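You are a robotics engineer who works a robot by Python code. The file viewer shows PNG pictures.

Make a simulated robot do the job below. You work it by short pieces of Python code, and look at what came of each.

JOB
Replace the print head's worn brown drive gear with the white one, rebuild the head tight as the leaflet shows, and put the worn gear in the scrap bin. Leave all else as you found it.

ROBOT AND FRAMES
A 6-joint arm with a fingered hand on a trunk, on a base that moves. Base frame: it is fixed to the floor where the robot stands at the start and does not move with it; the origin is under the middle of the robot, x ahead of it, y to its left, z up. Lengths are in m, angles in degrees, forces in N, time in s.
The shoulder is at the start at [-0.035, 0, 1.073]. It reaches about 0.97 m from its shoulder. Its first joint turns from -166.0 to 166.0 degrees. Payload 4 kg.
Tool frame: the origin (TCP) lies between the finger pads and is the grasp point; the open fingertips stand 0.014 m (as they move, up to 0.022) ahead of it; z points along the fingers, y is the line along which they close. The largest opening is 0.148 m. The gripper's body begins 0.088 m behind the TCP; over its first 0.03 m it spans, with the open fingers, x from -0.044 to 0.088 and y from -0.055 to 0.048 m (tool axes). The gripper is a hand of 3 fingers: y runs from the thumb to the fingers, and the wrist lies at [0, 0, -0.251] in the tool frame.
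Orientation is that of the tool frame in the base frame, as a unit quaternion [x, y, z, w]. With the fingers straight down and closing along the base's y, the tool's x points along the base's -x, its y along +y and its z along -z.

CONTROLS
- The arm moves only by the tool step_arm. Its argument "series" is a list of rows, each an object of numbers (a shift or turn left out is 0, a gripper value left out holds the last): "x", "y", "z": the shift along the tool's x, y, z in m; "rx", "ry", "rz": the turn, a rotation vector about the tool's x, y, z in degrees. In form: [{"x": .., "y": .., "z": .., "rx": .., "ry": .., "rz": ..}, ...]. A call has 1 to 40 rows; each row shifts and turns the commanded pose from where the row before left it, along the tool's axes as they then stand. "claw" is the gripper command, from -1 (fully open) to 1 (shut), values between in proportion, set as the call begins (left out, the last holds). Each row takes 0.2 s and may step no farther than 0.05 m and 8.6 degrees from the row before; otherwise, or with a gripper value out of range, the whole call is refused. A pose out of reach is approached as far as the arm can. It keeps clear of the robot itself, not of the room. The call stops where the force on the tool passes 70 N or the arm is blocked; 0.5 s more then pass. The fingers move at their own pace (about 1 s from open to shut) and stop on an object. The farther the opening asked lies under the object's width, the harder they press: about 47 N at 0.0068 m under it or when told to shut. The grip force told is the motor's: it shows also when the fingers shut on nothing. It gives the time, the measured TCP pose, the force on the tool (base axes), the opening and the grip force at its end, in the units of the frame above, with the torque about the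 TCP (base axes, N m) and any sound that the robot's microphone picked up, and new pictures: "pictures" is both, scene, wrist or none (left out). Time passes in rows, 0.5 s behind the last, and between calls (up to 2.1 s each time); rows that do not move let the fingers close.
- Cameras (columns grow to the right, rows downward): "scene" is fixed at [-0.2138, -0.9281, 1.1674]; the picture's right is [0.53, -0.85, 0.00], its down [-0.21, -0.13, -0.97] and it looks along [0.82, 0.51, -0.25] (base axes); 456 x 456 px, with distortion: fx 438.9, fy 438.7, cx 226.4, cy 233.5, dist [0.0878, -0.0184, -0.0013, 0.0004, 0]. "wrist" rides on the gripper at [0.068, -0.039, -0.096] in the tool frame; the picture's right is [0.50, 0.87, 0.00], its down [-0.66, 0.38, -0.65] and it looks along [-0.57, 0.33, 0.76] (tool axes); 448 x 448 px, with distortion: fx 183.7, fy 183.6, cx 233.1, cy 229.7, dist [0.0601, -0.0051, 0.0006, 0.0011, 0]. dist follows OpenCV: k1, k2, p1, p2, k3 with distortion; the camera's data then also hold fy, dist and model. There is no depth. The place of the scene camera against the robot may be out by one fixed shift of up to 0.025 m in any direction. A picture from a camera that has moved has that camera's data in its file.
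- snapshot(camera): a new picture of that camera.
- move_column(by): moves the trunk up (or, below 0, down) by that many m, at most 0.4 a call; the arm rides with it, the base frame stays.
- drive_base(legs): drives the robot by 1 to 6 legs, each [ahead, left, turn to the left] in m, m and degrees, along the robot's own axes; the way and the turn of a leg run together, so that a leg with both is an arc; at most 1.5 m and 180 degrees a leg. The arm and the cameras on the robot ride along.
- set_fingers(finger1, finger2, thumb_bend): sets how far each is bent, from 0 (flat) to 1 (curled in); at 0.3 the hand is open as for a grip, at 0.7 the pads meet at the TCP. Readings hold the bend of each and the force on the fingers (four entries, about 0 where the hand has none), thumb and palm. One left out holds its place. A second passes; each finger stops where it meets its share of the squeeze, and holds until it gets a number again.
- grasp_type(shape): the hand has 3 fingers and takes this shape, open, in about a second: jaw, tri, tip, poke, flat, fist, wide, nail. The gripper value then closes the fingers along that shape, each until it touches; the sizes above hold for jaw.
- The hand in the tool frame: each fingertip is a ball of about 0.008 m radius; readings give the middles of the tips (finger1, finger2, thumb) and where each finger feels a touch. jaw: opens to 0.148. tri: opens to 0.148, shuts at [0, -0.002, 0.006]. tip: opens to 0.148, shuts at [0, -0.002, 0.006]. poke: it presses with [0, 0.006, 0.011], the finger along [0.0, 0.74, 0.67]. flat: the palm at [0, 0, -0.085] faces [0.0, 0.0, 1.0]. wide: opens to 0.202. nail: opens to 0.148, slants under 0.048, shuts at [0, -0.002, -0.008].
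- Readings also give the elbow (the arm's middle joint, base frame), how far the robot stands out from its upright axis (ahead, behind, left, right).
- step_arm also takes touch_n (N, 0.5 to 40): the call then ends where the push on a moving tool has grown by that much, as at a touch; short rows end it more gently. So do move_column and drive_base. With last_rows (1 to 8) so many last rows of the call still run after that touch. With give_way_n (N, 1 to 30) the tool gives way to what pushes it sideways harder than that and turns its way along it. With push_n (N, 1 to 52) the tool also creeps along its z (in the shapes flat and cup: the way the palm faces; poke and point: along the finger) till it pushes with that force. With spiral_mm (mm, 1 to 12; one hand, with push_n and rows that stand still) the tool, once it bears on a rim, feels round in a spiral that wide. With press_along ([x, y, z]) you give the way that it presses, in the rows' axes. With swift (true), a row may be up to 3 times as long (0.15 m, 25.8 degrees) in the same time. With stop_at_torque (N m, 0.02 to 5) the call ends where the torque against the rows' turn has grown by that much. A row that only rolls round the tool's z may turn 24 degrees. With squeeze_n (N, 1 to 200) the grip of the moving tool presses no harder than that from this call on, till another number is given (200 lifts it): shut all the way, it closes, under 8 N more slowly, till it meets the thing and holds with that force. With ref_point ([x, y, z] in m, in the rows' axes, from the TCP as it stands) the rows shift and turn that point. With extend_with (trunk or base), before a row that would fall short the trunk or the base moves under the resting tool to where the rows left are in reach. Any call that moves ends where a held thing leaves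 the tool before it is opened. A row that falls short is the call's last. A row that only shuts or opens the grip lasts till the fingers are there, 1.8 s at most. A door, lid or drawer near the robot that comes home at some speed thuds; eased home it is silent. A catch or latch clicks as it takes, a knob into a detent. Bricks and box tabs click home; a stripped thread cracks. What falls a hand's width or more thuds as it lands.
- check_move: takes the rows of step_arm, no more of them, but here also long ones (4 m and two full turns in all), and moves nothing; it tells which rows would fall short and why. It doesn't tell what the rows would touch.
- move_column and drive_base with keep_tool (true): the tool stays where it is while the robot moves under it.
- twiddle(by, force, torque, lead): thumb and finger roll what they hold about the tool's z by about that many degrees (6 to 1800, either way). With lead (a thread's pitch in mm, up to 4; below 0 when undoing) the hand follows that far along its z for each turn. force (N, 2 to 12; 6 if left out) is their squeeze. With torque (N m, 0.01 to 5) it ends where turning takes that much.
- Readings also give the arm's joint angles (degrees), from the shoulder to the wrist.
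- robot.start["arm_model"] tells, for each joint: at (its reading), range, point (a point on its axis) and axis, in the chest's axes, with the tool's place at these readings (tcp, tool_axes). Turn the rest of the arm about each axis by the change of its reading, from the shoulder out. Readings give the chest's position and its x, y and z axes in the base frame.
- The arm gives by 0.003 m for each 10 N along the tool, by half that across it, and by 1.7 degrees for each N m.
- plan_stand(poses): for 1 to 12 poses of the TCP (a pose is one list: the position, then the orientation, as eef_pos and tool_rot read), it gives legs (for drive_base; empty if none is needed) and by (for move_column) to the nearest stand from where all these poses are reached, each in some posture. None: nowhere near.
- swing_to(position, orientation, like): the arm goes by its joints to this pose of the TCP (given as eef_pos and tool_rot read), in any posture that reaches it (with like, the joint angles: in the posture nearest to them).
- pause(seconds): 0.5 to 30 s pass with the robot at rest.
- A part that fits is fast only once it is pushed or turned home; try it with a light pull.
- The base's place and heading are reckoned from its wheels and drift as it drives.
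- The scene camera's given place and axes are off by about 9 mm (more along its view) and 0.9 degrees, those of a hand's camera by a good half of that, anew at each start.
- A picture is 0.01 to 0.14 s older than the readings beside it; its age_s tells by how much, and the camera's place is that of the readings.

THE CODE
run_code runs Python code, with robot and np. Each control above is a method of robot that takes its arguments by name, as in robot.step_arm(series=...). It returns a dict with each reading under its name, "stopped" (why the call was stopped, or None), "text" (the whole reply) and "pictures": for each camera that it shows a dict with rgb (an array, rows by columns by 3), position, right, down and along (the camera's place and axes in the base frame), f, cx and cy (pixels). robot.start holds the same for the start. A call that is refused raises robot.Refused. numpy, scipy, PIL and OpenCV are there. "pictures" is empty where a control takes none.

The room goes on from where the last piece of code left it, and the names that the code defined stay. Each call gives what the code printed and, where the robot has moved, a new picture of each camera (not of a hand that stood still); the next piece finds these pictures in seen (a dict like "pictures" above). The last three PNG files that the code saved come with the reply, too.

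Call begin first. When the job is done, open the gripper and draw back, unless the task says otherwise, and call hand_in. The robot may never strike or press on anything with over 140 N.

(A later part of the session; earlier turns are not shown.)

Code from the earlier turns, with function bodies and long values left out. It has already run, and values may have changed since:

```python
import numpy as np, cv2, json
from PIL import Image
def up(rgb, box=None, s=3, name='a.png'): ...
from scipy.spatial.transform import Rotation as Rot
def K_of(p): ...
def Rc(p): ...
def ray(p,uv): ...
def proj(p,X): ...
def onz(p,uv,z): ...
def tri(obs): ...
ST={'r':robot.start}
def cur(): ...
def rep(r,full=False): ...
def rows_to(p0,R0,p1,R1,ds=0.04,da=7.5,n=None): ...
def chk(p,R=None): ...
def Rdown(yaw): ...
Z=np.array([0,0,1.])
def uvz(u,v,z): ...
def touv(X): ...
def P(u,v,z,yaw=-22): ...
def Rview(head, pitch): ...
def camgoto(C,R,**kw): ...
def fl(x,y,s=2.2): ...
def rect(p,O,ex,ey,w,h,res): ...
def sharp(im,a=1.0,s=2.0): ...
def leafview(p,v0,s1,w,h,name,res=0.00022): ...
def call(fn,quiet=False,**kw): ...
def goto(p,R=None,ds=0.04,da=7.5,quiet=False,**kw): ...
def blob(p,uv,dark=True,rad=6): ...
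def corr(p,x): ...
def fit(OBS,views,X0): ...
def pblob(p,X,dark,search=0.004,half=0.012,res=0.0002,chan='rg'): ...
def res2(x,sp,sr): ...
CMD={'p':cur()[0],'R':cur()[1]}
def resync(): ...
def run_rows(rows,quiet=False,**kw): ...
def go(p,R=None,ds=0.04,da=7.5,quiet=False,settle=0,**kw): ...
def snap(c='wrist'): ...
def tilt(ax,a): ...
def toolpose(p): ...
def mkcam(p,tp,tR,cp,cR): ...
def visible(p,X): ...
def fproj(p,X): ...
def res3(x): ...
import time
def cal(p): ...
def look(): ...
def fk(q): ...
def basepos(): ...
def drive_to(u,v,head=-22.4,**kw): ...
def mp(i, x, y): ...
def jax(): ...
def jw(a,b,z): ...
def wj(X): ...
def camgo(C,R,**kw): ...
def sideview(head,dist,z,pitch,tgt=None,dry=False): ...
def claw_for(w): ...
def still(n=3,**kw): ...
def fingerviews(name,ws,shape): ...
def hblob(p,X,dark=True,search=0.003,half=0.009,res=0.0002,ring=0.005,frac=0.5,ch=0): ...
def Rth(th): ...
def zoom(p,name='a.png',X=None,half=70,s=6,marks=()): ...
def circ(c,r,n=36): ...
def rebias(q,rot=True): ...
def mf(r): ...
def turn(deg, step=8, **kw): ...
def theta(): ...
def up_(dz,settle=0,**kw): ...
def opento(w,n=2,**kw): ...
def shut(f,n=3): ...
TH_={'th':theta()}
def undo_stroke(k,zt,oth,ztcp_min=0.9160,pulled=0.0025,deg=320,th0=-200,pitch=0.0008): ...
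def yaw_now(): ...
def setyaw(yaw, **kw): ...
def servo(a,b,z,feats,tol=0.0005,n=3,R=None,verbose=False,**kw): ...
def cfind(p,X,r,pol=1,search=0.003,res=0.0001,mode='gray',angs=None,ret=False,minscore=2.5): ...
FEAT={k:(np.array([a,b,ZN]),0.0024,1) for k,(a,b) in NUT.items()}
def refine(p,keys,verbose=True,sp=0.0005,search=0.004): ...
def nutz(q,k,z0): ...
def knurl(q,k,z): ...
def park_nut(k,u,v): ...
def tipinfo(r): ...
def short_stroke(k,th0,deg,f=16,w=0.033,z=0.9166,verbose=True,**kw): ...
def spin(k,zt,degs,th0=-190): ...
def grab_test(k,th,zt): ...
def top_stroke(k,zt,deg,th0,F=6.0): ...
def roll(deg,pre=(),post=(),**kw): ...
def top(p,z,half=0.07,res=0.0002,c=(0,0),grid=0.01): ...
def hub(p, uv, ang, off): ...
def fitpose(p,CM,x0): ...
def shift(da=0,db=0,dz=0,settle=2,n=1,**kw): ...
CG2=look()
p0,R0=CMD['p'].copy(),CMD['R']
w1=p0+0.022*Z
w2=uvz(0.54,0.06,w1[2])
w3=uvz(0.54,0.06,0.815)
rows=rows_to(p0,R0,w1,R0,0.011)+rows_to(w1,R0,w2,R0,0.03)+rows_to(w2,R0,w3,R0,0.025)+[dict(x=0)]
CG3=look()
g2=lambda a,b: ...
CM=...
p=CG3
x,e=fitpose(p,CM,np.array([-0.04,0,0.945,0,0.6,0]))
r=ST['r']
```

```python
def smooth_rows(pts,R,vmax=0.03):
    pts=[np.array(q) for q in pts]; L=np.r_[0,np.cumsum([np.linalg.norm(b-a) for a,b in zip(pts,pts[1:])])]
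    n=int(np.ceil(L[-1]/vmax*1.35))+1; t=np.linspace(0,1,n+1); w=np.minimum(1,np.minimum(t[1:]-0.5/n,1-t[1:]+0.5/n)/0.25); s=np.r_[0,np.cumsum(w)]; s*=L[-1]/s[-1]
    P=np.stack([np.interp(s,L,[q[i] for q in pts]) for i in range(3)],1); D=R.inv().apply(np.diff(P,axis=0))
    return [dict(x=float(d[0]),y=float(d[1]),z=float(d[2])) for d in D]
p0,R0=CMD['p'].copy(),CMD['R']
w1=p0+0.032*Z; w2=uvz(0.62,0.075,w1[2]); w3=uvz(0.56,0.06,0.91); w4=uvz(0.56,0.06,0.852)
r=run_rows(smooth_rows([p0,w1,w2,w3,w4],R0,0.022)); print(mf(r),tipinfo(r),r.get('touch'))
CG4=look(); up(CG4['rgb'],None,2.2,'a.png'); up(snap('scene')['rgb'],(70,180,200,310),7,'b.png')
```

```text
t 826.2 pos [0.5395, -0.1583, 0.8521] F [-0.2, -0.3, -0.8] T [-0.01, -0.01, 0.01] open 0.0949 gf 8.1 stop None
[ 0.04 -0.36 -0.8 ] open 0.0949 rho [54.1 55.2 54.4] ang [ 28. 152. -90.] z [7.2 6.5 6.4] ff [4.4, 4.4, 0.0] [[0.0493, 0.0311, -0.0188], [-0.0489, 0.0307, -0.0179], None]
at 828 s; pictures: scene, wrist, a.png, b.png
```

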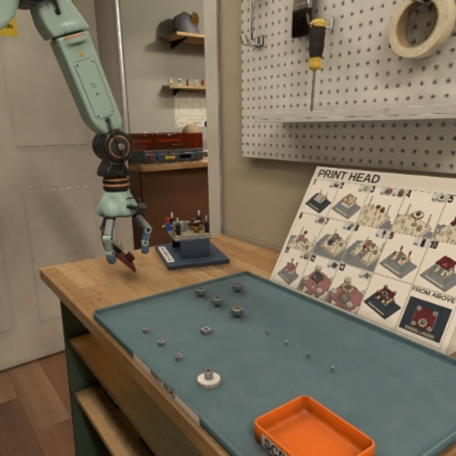

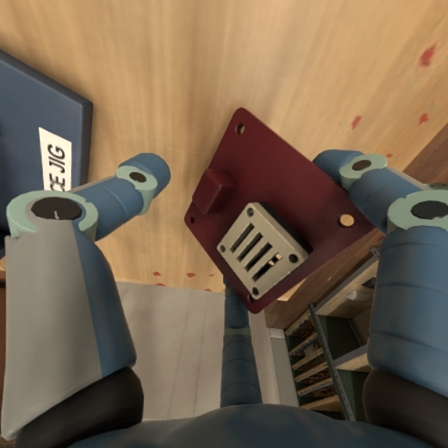

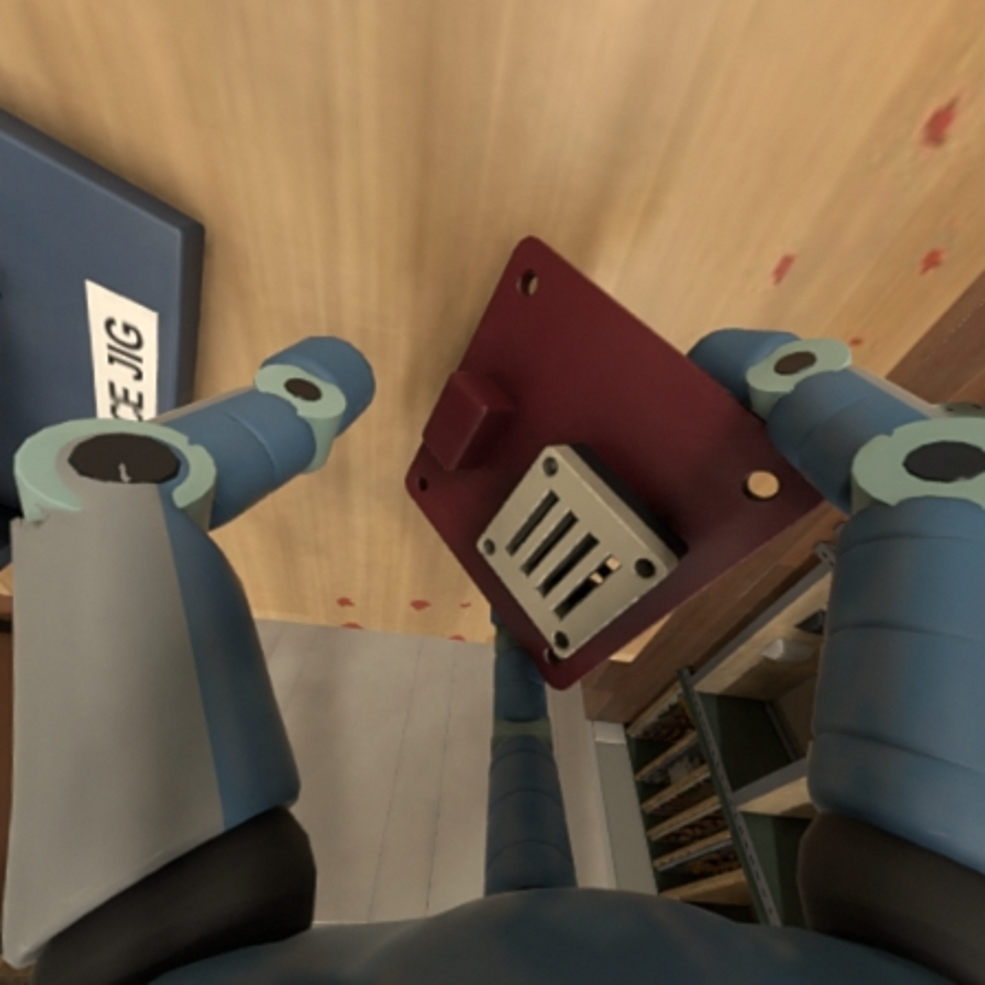

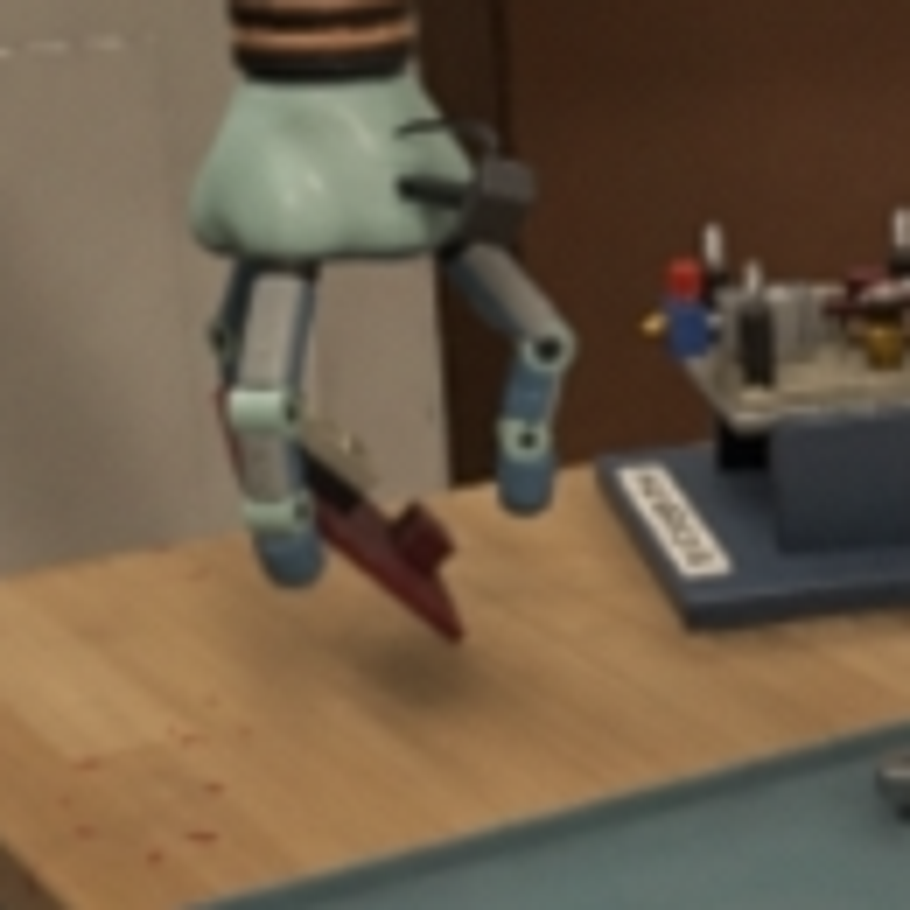

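```python
ZT=0.7808
A,B=jax(); p0,R0=CMD['p'].copy(),CMD['R']
pts=[p0,np.array([p0[0],p0[1],ZT+0.046])]
for h in np.linspace(0.065,0.039,8)[1:]:
    d=np.sqrt(0.0855**2-h*h)-np.sqrt(0.0855**2-0.065**2); w=pts[1]-A*d; w[2]=ZT+h-0.019; pts.append(w)
r=run_rows(smooth_rows(pts,R0,0.004),touch_n=3); print(mf(r),tipinfo(r),r.get('touch'))
CG4=look(); up(CG4['rgb'],None,2.2,'a.png'); up(snap('scene')['rgb'],(70,200,180,310),8,'b.png')
```

```text
t 834.4 pos [0.5248, -0.144, 0.8009] F [-0.9, 0.2, 0.3] T [-0.03, 0.0, -0.04] open 0.0941 gf 8.3 stop None
[-0.82 -0.43  0.3 ] open 0.0941 rho [54.3 55.2 54.4] ang [ 28. 152. -90.] z [6.1 6.5 6.4] ff [3.7, 3.7, 0.0] [[0.0502, 0.0309, -0.0171], [-0.0488, 0.0313, -0.0169], None]
at 836 s; pictures: scene, wrist, a.png, b.png
```

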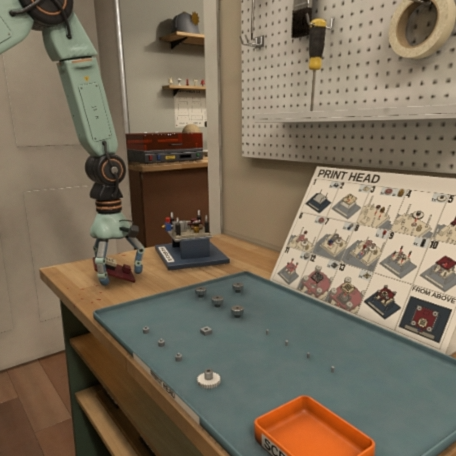

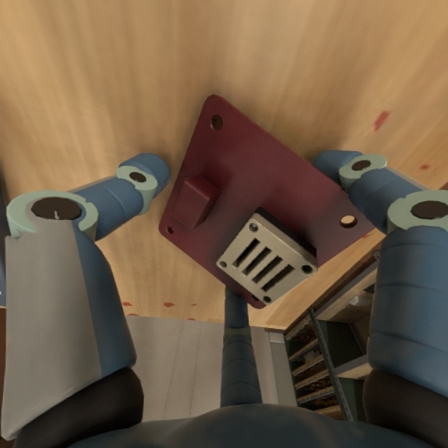

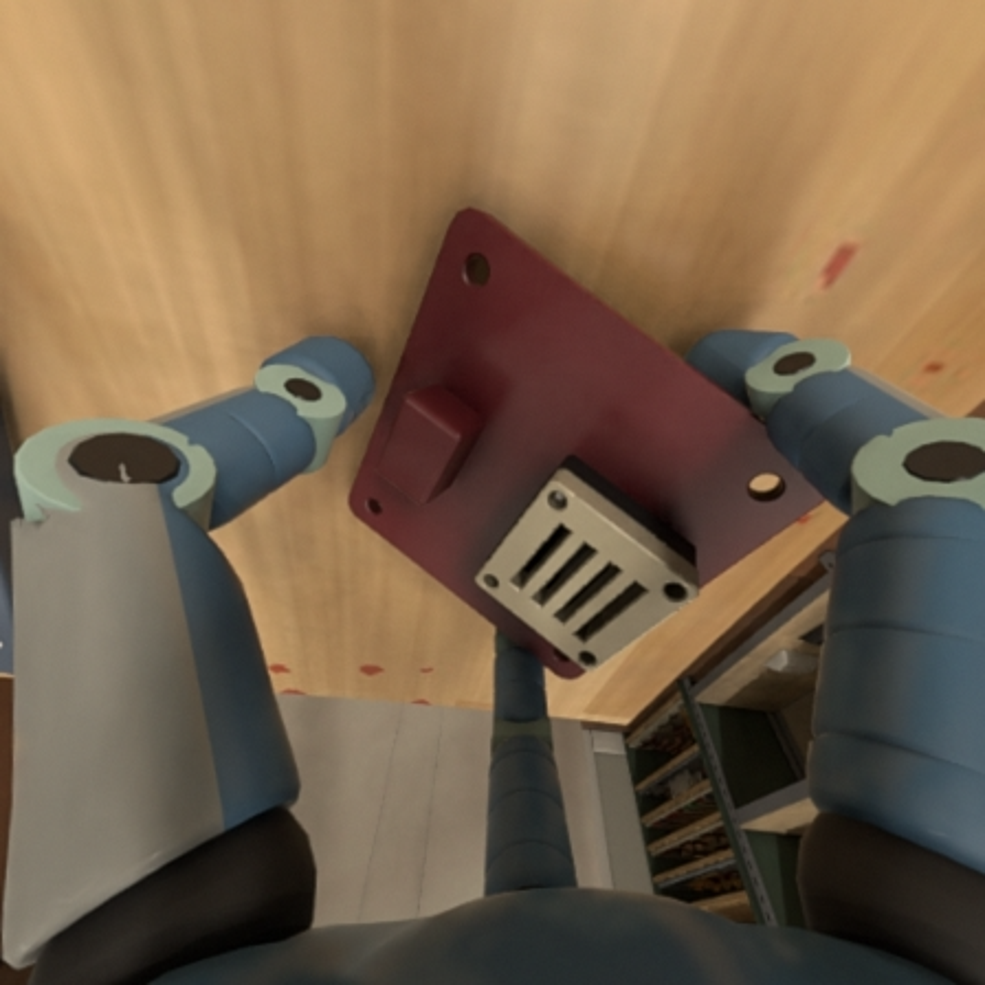

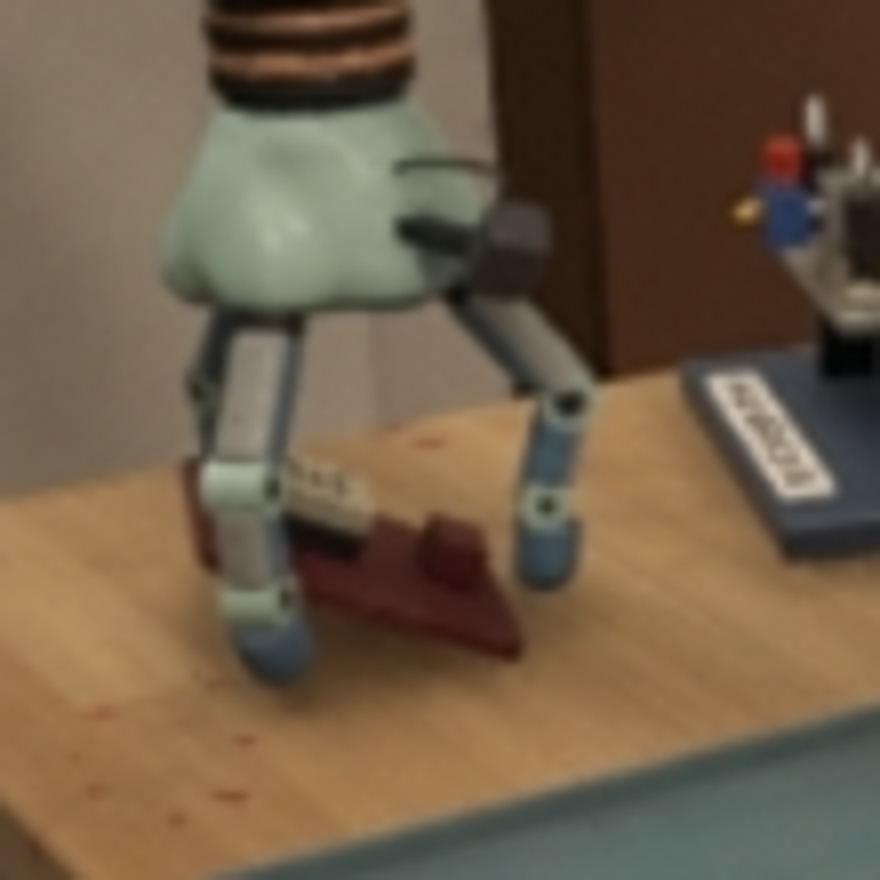

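```python
r=shift(-0.002,0,-0.0045,n=3,settle=1,touch_n=3); print(mf(r),r['eef_pos'],r['stopped'])
for w in (0.099,0.103,0.107,0.111,0.115,0.120,0.136):
    r=opento(w,2); print(w,tipinfo(r),[None if t is None else round(t[2],4) for t in r.get('touch',[])])
r=run_rows([dict(z=-0.01),dict(z=-0.02),dict(z=-0.02),dict(x=0)])
CG5=look(); up(CG5['rgb'],None,2.2,'a.png')
```

```text
[ 0.17  0.27 -0.4 ] [0.5233, -0.1436, 0.7958] None
0.099 open 0.0990 rho [58.3 58.1 57.1] ang [ 30. 150. -90.] z [4.7 5.5 5.9] ff [0.3, 0.5, 0.1] []
0.103 open 0.1047 rho [60.3 59.4 59.5] ang [ 30. 150. -90.] z [5.8 5.6 6.1] ff [0.5, 0.3, 0.0] [-0.0082, -0.0082, None]
0.107 open 0.1070 rho [62.9 61.8 61.3] ang [ 30. 149. -90.] z [5.2 6.  5.8] ff [0.2, 0.2, 0.0] [None, -0.006, None]
0.111 open 0.1109 rho [64.4 65.  63. ] ang [ 30. 150. -90.] z [4.6 6.2 6.7] ff [0.5, 0.5, 0.0] [-0.0012, 0.0007, None]
0.115 open 0.1156 rho [65.9 65.2 66.1] ang [ 30. 150. -90.] z [5.8 6.  6.1] ff [0.0, 0.1, 0.1] []
0.12 open 0.1186 rho [68.1 67.5 67.4] ang [ 30. 150. -90.] z [6.2 6.  5.8] ff [0.0, 0.0, 0.0] []
0.136 open 0.1344 rho [76.  76.1 76.1] ang [ 30. 150. -90.] z [6.6 6.  6.3] ff [0.1, 0.0, 0.1] []
t 847.2 pos [0.5236, -0.1439, 0.8451] F [0.4, 0.7, -0.2] T [0.02, 0.03, -0.01] open 0.1344 gf 0.1 stop None
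at 847 s; pictures: scene, wrist, a.png
```

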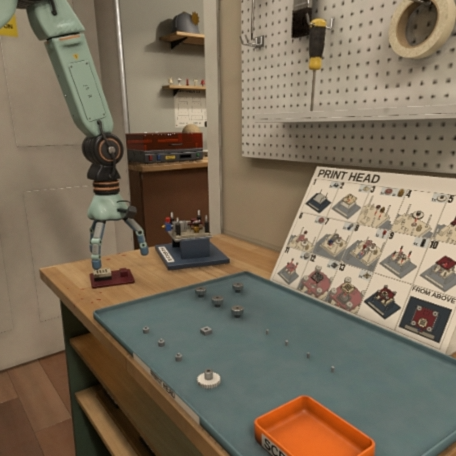

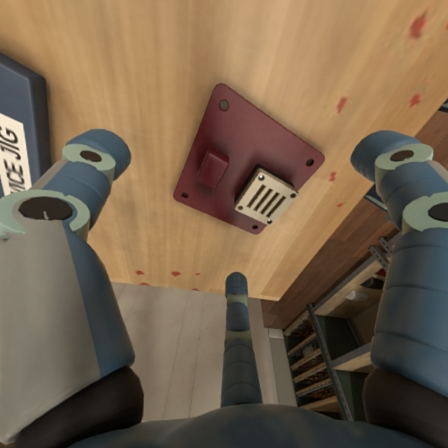

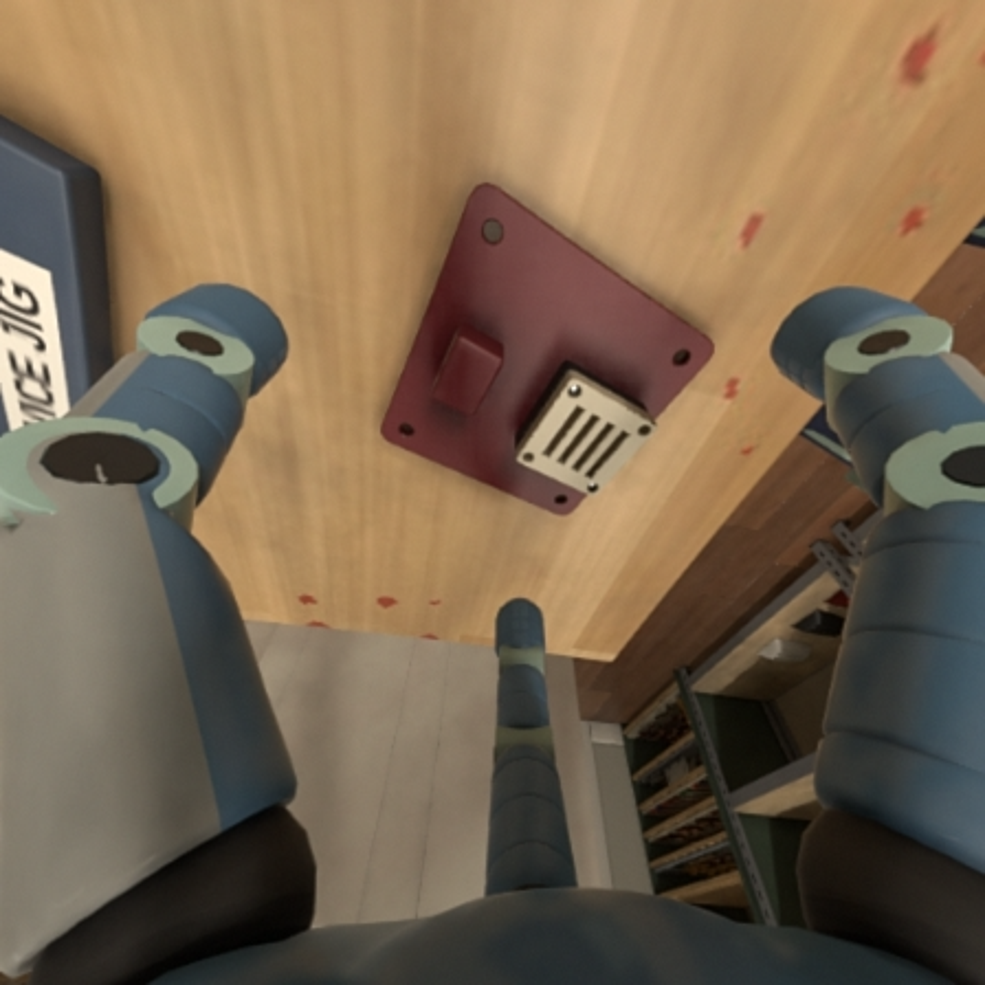

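```python
t0=time.time()
go(CMD['p']+0.095*Z,quiet=True); TH_['th']=theta()
r=go(jw(0.012,0,0.935),Rth(90),ds=0.045,claw=-1,settle=2,quiet=True); TH_['th']=theta()
OV=[]
for th in (90,0,-90,-180):
    roll(th-TH_['th'],post=[dict(x=0)]*2,quiet=True); OV.append(look())
ims=[zoom(p,None,X=jw(0.012,0.0,0.88),half=65,s=5) for p in OV]
Image.fromarray(np.vstack([np.hstack(ims[:2]),np.hstack(ims[2:])])).save('a.png')
ims=[top(p,0.885,half=0.048,res=0.00015,c=(0.012,0.005)) for p in OV]
Image.fromarray(np.vstack([np.hstack(ims[:2]),np.hstack(ims[2:])])).save('b.png'); print(time.time()-t0)
```

```text
16.24785041809082
at 855 s; pictures: scene, wrist, a.png, b.png
```

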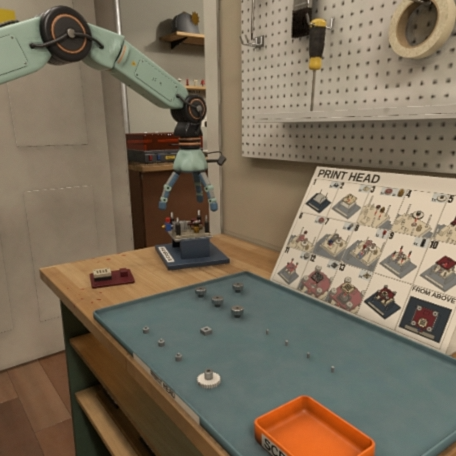

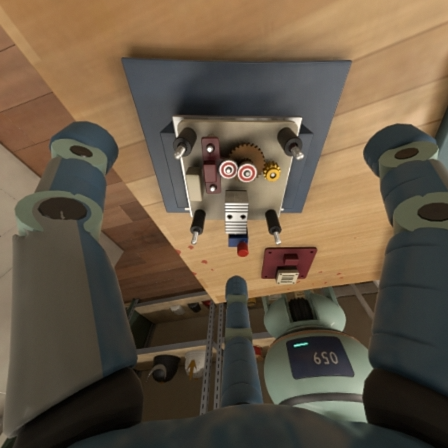

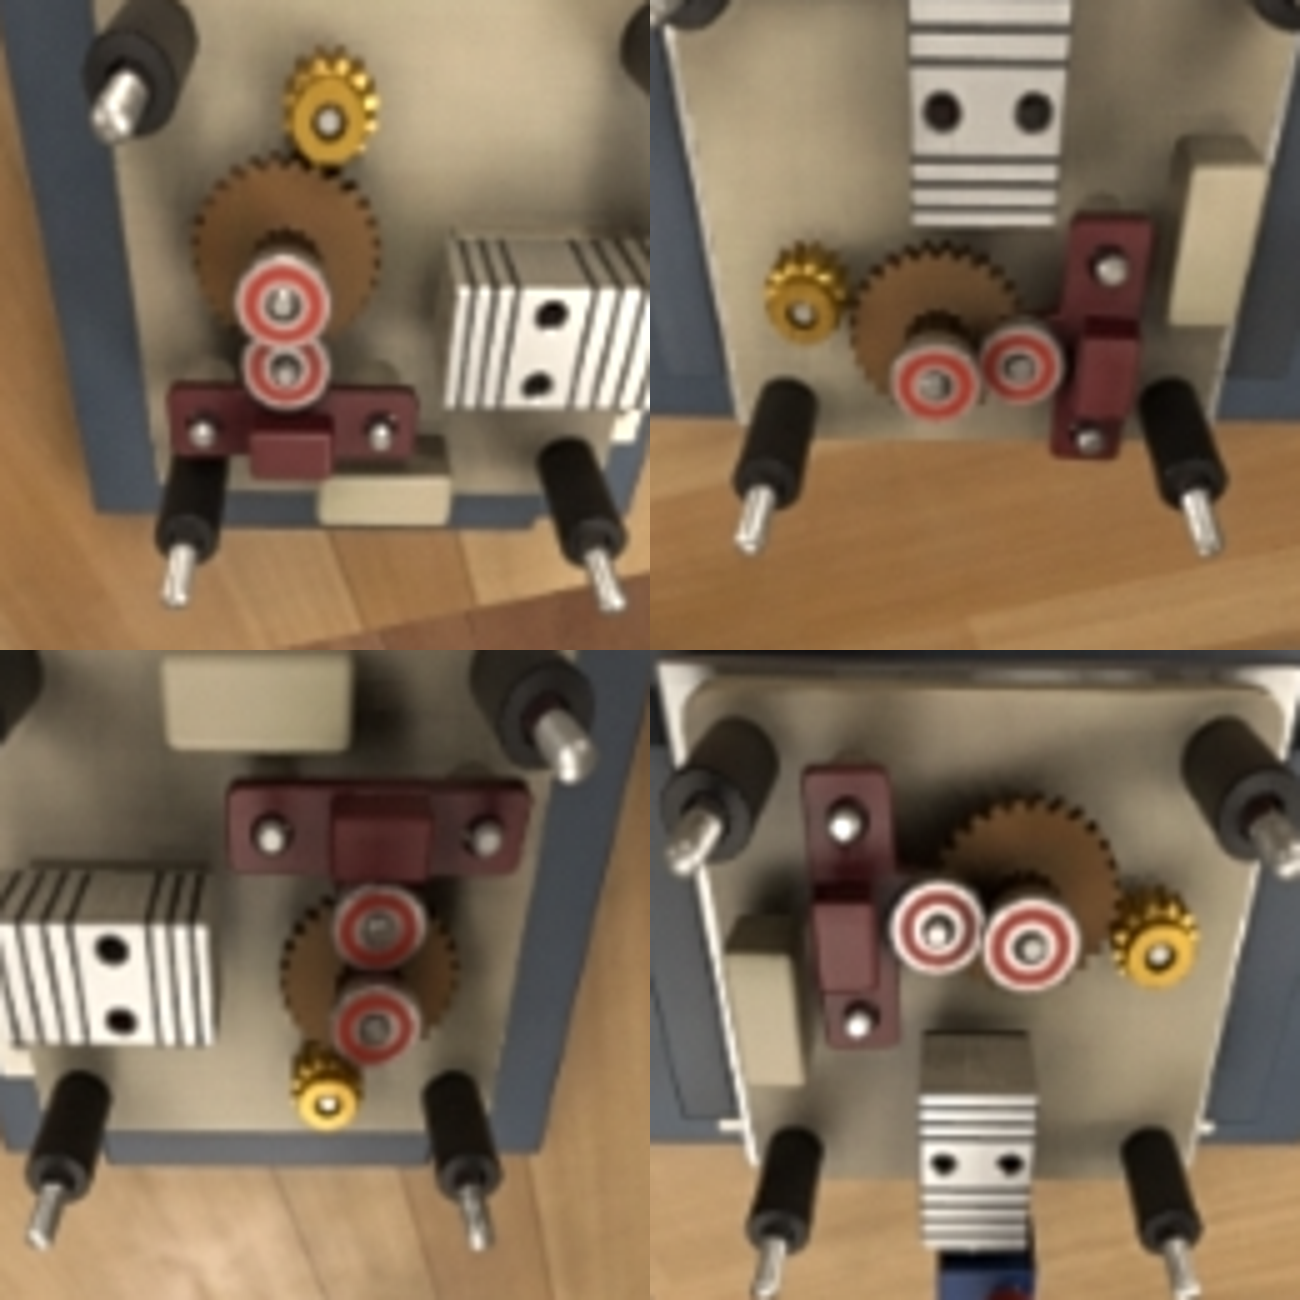

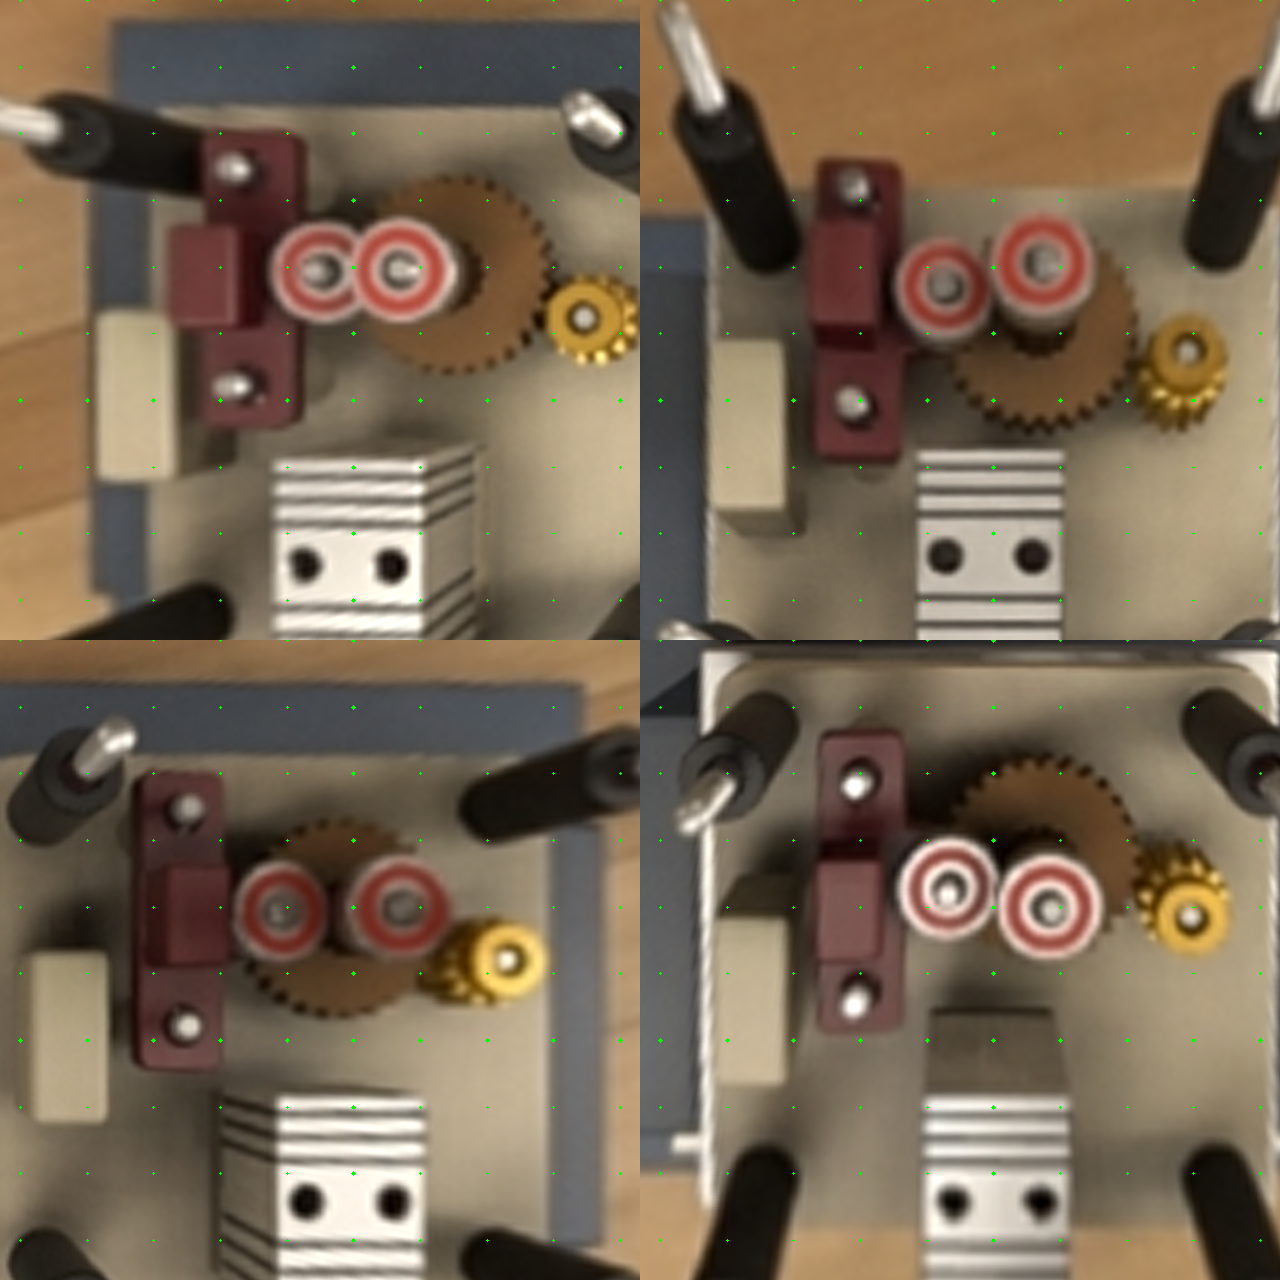

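```python
def tp_(i,x,y,z=0.885,half=0.048,res=0.00015,c=(0.012,0.005),V_=None):
    V_=V_ or OV
    x-=640*(i%2); y-=640*(i//2); return proj(V_[i],jw(c[0]+half-y*res,c[1]+half-x*res,z))[0]
PT={'topB':([(400,268),(1042,264),(400,906),(1051,907)],0.0065,'red',-1),
    'idl':([(322,272),(944,287),(282,911),(948,889)],0.0065,'red',-1),
    'h1':([(304,565),(945,555),(306,1200),(954,1201)],0.0025,'gray',1),
    'h2':([(392,565),(1032,556),(394,1201),(1041,1201)],0.0025,'gray',1),
    'pin':([(584,317),(1187,351),(507,959),(1191,916)],None,None,None),
    'lp1':([(232,168),(852,186),(188,808),(856,785)],None,None,None),
    'lp2':([(231,386),(853,402),(186,1026),(855,1002)],None,None,None),
    'blkFL':([(169,325),(811,323),(166,965),(817,961)],None,None,None),
    'blkBR':([(238,226),(874,221),(232,866),(879,861)],None,None,None),
    'levFR':([(296,426),(899,459),(221,1069),(903,1031)],None,None,None),
    'levBL':([(203,132),(819,159),(145,772),(820,733)],None,None,None),
    'gear':([(457,274),(1037,330),(338,917),(1036,853)],None,None,None),
    'crmFR':([(175,480),(784,507),(108,1121),(785,1085)],None,None,None),
    'crmBL':([(98,313),(715,340),(33,952),(719,917)],None,None,None),
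    'hotBR':([(425,460),(1063,451),(424,1098),(1069,1097)],None,None,None),
    'hotBL':([(274,460),(917,451),(278,1098),(925,1097)],None,None,None)}
PX={}
for k,(l,rad,mode,pol) in PT.items():
    X,e=tri([(OV[i],tp_(i,*a)) for i,a in enumerate(l)])
    if rad:
        ob=[]
        for p in OV:
            Y=cfind(p,X,rad,pol,mode=mode,search=0.002)
            if Y is not None: ob.append((p,proj(p,Y)[0]))
        X,e=tri(ob)
    PX[k]=wj(X); print(k,(wj(X)*1000).round(1),e)
```

```text
topB [ 19.9  -7.4 885.7] [0.0005, 0.0004, 0.0004, 0.0008]
idl [ 20.    7.5 878.8] [0.0004, 0.0005, 0.0004, 0.0007]
h1 [-24.    6.8 885.6] [0.0005, 0.0006, 0.0005, 0.0009]
h2 [-24.1  -6.2 885.5] [0.0006, 0.0007, 0.0005, 0.0009]
pin [ 12.9 -31.6 873.1] [0.0005, 0.0005, 0.0004, 0.0009]
lp1 [ 36.1  22.1 878.5] [0.0004, 0.0003, 0.0004, 0.0008]
lp2 [  2.   22.2 878.5] [0.0005, 0.0005, 0.0006, 0.0007]
blkFL [ 11.4  27.4 884.6] [0.0005, 0.0003, 0.0006, 0.0009]
blkBR [ 26.5  17.7 884.6] [0.0003, 0.0006, 0.0004, 0.0005]
levFR [ -5.   15.1 873.8] [0.0002, 0.0006, 0.0005, 0.0008]
levBL [ 42.7  28.2 875.4] [0.001, 0.0002, 0.0002, 0.001]
gear [ 20.2  -7.5 865.6] [0.0006, 0.0006, 0.0001, 0.0004]
crmFR [-13.3  33.7 875. ] [0.0005, 0.0005, 0.0005, 0.0006]
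crmBL [ 13.6  45.1 875. ] [0.0009, 0.0005, 0.001, 0.0014]
hotBR [ -8.5 -10.8 885.4] [0.0005, 0.0007, 0.0004, 0.0005]
hotBL [ -8.4  11.1 885.8] [0.0005, 0.0005, 0.0005, 0.0009]
at 855 s; pictures: none, as the robot has not moved
```

```python
t0=time.time()
FEAT['h1']=(PX['h1'],0.0025,1); FEAT['h2']=(PX['h2'],0.0025,1)
FEAT['topB']=(PX['topB'],0.0063,-1,'red'); FEAT['idl']=(PX['idl'],0.0063,-1,'red')
# radial profiles to fix radii
def prof(p,X,rmax=0.01):
    rs=np.arange(0,rmax,0.0005); out=[]
    for r_ in rs:
        uv=fproj(p,circ(X,r_,48)).astype(np.float32); v=cv2.remap(p['rgb'],uv[None,:,0],uv[None,:,1],cv2.INTER_CUBIC)[0]; out.append(np.median(v,0))
    return rs,np.array(out)
q=refine(OV[3],['h1','h2','topB','idl'])
for k in ('topB','pin'):
    rs,o=prof(q,jw(*PX[k])); print(k,[(round(r_*1000,1),*map(int,c)) for r_,c in zip(rs,o)])
FEAT['pinion']=(PX['pin'],0.0018,-1)
OH=['h1','h2','pinion']
for p in OV: refine(p,OH+['topB','idl'])
GA=PX['topB'][:2].copy()
roll(30-TH_['th'],claw=claw_for(0.022),quiet=True)
q=servo(*GA,0.912,OH+['topB','idl'],verbose=True); zoom(q,marks=[circ([q['tp'][0],q['tp'][1],0.8857],0.0075)]); print(tipinfo(ST['r']),time.time()-t0)
```

```text
refine [('h1', 10.2, 0.0), ('h2', 9.4, 0.1), ('topB', 5.5, 0.1), ('idl', 4.5, 0.1)] tcp(jig,mm) [ 11.01   0.33 935.54] shift [0.3 0.7 0.1] tilt [-0.02 -0.13]
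topB [(np.float64(0.0), 209, 201, 186), (np.float64(0.5), 202, 194, 179), (np.float64(1.0), 174, 165, 151), (np.float64(1.5), 125, 116, 103), (np.float64(2.0), 104, 93, 80), (np.float64(2.5), 136, 122, 110), (np.float64(3.0), 198, 180, 168), (np.float64(3.5), 243, 212, 201), (np.float64(4.0), 232, 183, 171), (np.float64(4.5), 190, 125, 113), (np.float64(5.0), 159, 82, 71), (np.float64(5.5), 153, 78, 66), (np.float64(6.0), 173, 106, 94), (np.float64(6.5), 210, 161, 147), (np.float64(7.0), 232, 198, 184), (np.float64(7.5), 200, 174, 160), (np.float64(8.0), 143, 126, 111), (np.float64(8.5), 108, 90, 68), (np.float64(9.0), 93, 70, 48), (np.float64(9.5), 97, 73, 52)]
pin [(np.float64(0.0), 239, 228, 210), (np.float64(0.5), 229, 216, 193), (np.float64(1.0), 201, 187, 161), (np.float64(1.5), 159, 141, 108), (np.float64(2.0), 120, 95, 48), (np.float64(2.5), 134, 100, 32), (np.float64(3.0), 186, 145, 61), (np.float64(3.5), 217, 170, 75), (np.float64(4.0), 223, 176, 79), (np.float64(4.5), 222, 177, 80), (np.float64(5.0), 214, 170, 74), (np.float64(5.5), 194, 154, 66), (np.float64(6.0), 178, 143, 67), (np.float64(6.5), 179, 149, 83), (np.float64(7.0), 175, 151, 103), (np.float64(7.5), 174, 153, 110), (np.float64(8.0), 171, 151, 110), (np.float64(8.5), 163, 145, 111), (np.float64(9.0), 162, 145, 115), (np.float64(9.5), 160, 145, 117)]
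refine [('h1', 10.5, 0.1), ('h2', 11.8, 0.1), ('pinion', 8.9, 0.1), ('topB', 6.1, 0.1)] tcp(jig,mm) [  9.24  -0.49 936.03] shift [ 0.3 -0.5  0.1] tilt [ 0.27 -0.06]
refine [('h1', 10.4, 0.1), ('h2', 10.5, 0.1), ('pinion', 6.4, 0.2), ('topB', 5.5, 0.1), ('idl', 4.8, 0.0)] tcp(jig,mm) [ 10.47   0.97 934.98] shift [-0.6  0.1  0. ] tilt [ 0.4  -0.14]
refine [('h1', 11.6, 0.0), ('h2', 11.2, 0.0), ('pinion', 7.8, 0.2), ('topB', 4.7, 0.1), ('idl', 4.8, 0.1)] tcp(jig,mm) [ 10.21   0.56 935.29] shift [-0.2 -0.4  0.1] tilt [ 0.07 -0.27]
refine [('h1', 10.2, 0.0), ('h2', 9.4, 0.1), ('pinion', 8.1, 0.1), ('topB', 5.5, 0.1), ('idl', 4.5, 0.1)] tcp(jig,mm) [ 11.02   0.33 935.54] shift [0.3 0.7 0.1] tilt [-0.02 -0.13]
refine [('h1', 10.4, 0.2), ('h2', 10.6, 0.0), ('pinion', 7.5, 0.1), ('topB', 4.0, 0.3)] tcp(jig,mm) [ 18.27  -5.85 912.93] shift [ 0.9  0.3 -0.6] tilt [0.22 0.15]
refine [('h1', 10.5, 0.1), ('h2', 10.6, 0.1), ('pinion', 7.3, 0.1)] tcp(jig,mm) [ 19.61  -7.34 911.42] shift [0.6 1.2 0. ] tilt [0.21 0.13]
servo err mm [-0.34  0.1  -0.58] tilt [0.21 0.13] None
open 0.0220 rho [18.5 18.6 19.4] ang [ 28. 148. -88.] z [6.3 6.  5.8] ff [0.0, 0.0, 0.1] 8.03253698348999
at 859 s; pictures: scene, wrist, a.png
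```

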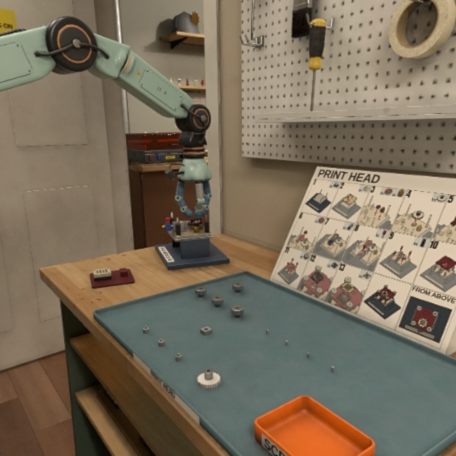

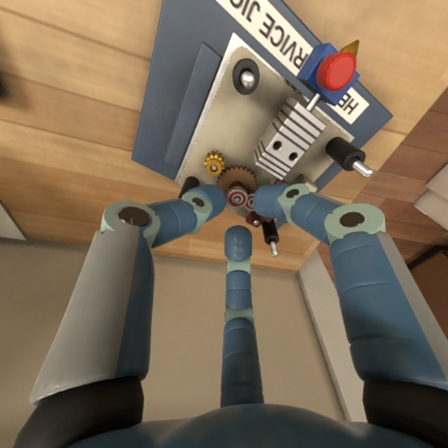

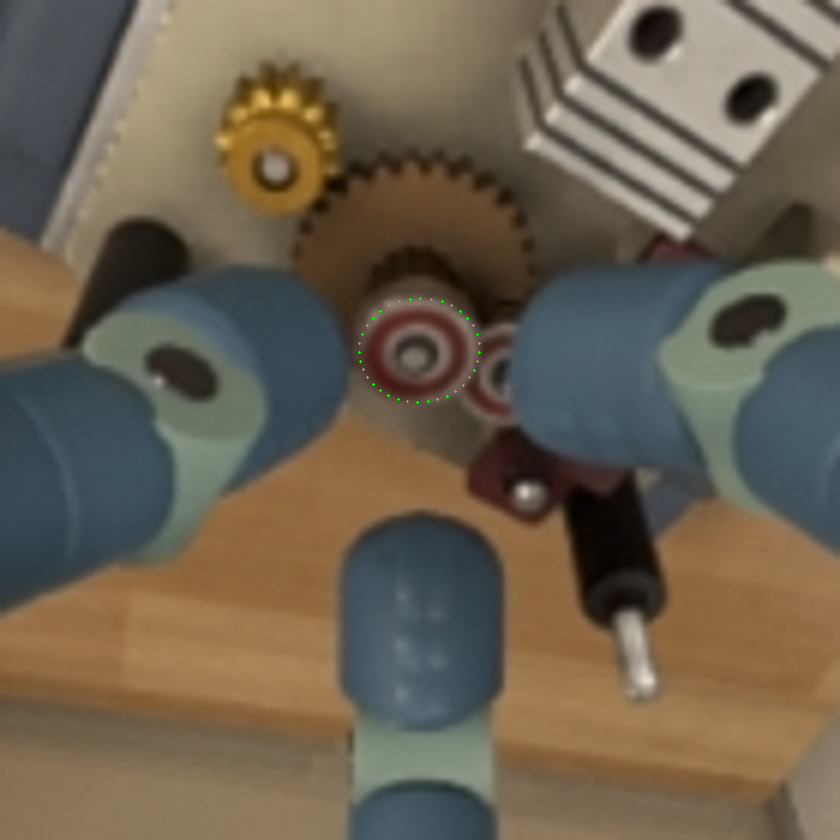

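```python
t0=time.time()
q=servo(*GA,0.898,OH,n=2)
q=servo(*GA,0.8893,OH,n=2,touch_n=2,verbose=True); print(tipinfo(ST['r']),mf(ST['r'])); im1=zoom(q,None,s=5,marks=[circ([q['tp'][0],q['tp'][1],0.8857],0.008)])
r=shut(4,3); print(tipinfo(r),r.get('touch'),mf(r))
q=refine(look(),OH); REF_TB=q; im2=zoom(q,None,s=5,marks=[circ([q['tp'][0],q['tp'][1],0.8857],0.008)])
Image.fromarray(np.hstack([im1,im2])).save('a.png'); print(time.time()-t0)
```

```text
servo err mm [ 0.54 -0.8  -1.05] tilt [0.21 0.1 ] None
  >> stopped in row 2: the force on the tool changed by as much as was asked; the commanded pose now lies on the row's line, as far along as the tool got
refine [('h1', 11.2, 0.1), ('h2', 11.2, 0.1)] tcp(jig,mm) [ 20.22  -7.5  889.32] shift [ 0.1 -0.4 -0. ] tilt [0.24 0.1 ]
servo err mm [ 0.28 -0.05  0.02] tilt [0.24 0.1 ] stopped in row 2: the force on the tool changed by as much as was asked; the commanded pose now lies on the row's line, as far along as the tool got
open 0.0215 rho [17.5 18.6 19.4] ang [ 32. 148. -88.] z [6.  6.  5.8] ff [1.2, 0.0, 0.0] [ 0.71 -0.84  0.9 ]
open 0.0107 rho [12.7 13.9 13.3] ang [ 27. 149. -89.] z [6.4 7.  6.1] ff [3.8, 3.8, 3.9] [[0.0058, 0.004, 0.006], [-0.0057, 0.0041, 0.0064], [-0.0003, -0.0082, 0.0062]] [ 0.16 -0.19  0.43]
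refine [('h1', 11.4, 0.0), ('h2', 11.5, 0.0)] tcp(jig,mm) [ 20.32  -7.55 889.14] shift [ 0.2 -0.7 -0. ] tilt [0.24 0.08]
21.109164714813232
at 862 s; pictures: scene, wrist, a.png
```

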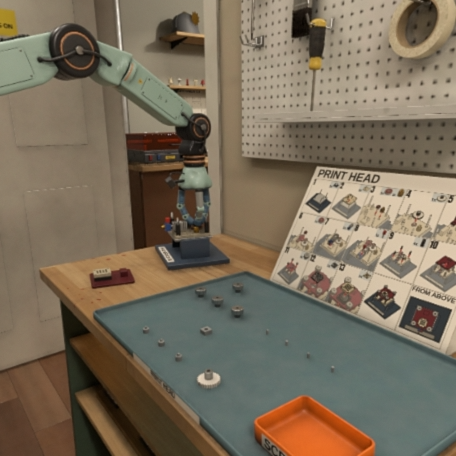

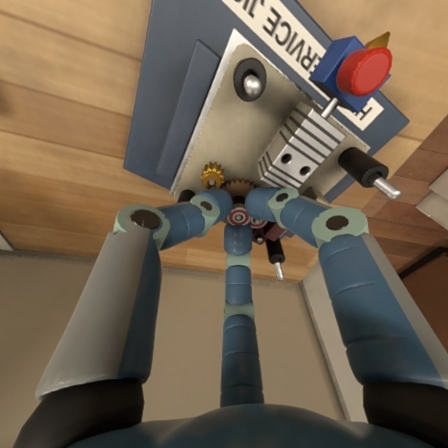

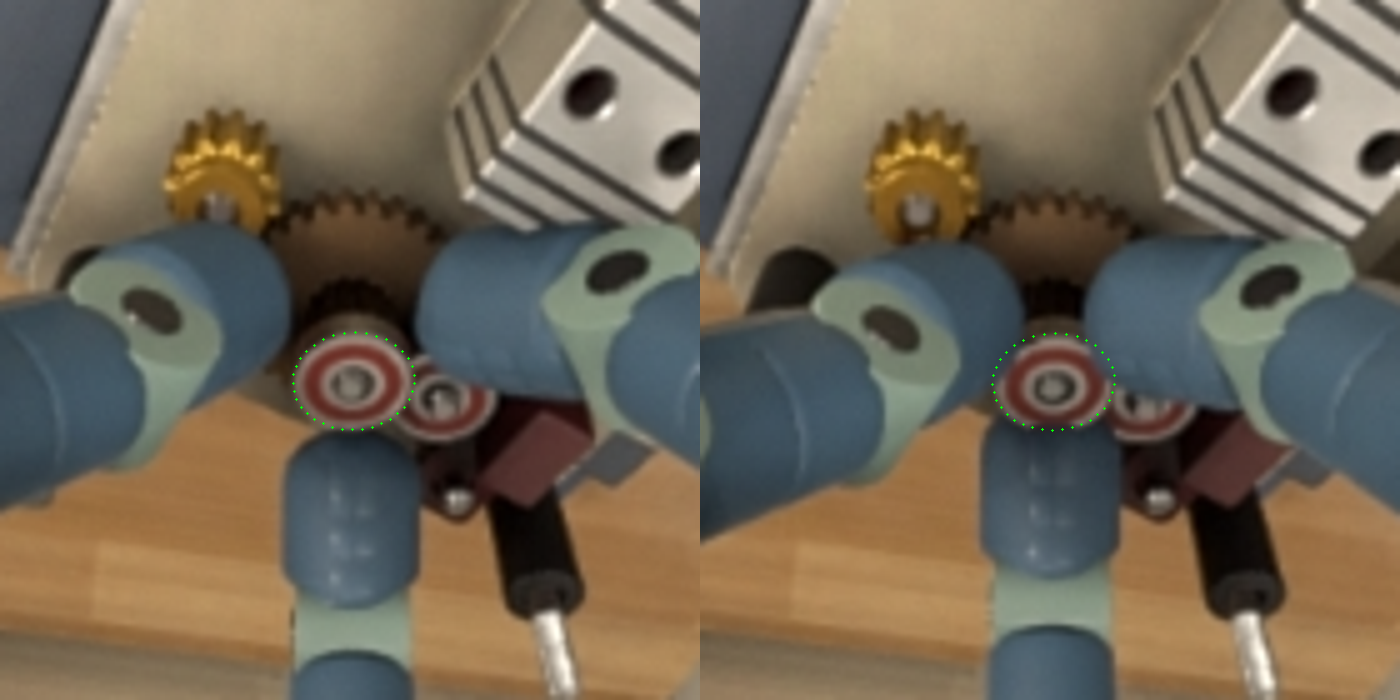

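```python
t0=time.time()
for n in (1,2,3):
    r=run_rows([dict(z=-0.0015)]*n+[dict(x=0)]*2,quiet=True); print(mf(r),tipinfo(r))
    if mf(r)[2]<-3: break
else: r=run_rows([dict(z=-0.006)]*3+[dict(x=0)],quiet=True); print(tipinfo(r),r.get('touch'))
q=refine(look(),OH); zoom(q,'a.png'); print(time.time()-t0)
for nm,uv,ang in [('thDIP',(205,205),-90),('thPIP',(140,217),-90),('f1DIP',(282,197),30),('f1PIP',(336,223),30)]:
    print(nm,[hub(REF_TB,uv,ang,o) for o in (0.007,0.009)])
```

```text
[ 0.39 -0.13 -0.28] open 0.0107 rho [12.7 13.9 13.3] ang [ 27. 149. -89.] z [6.4 7.  6.1] ff [3.7, 3.9, 3.9]
[-0.21  0.42 -0.15] open 0.0107 rho [12.7 13.9 13.3] ang [ 27. 149. -89.] z [6.4 7.  6.1] ff [3.8, 3.9, 3.8]
[ 0.24 -0.38  0.39] open 0.0107 rho [12.7 13.9 13.3] ang [ 27. 149. -89.] z [6.4 7.  6.1] ff [3.7, 4.0, 3.8]
open 0.0107 rho [12.7 13.9 13.3] ang [ 27. 149. -89.] z [6.4 7.  6.1] ff [3.8, 4.0, 3.9] [[0.0067, 0.0046, 0.0065], [-0.0066, 0.0046, 0.006], [-0.0015, -0.0082, 0.0055]]
refine [('h1', 10.3, 0.3), ('h2', 10.7, 0.0), ('pinion', 7.2, 0.9)] tcp(jig,mm) [ 19.86  -7.11 915.01] shift [ 1.1  0.2 -1.1] tilt [0.27 0.11]
14.08736777305603
thDIP [(np.float64(0.0254), np.float64(-0.0116)), (np.float64(0.026), np.float64(-0.0146))]
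thPIP [(np.float64(0.0488), np.float64(-0.0375)), (np.float64(0.0485), np.float64(-0.0396))]
f1DIP [(np.float64(0.0301), np.float64(-0.0071)), (np.float64(0.0302), np.float64(-0.01))]
f1PIP [(np.float64(0.0448), np.float64(-0.0381)), (np.float64(0.0444), np.float64(-0.04))]
at 866 s; pictures: scene, wrist, a.png
```

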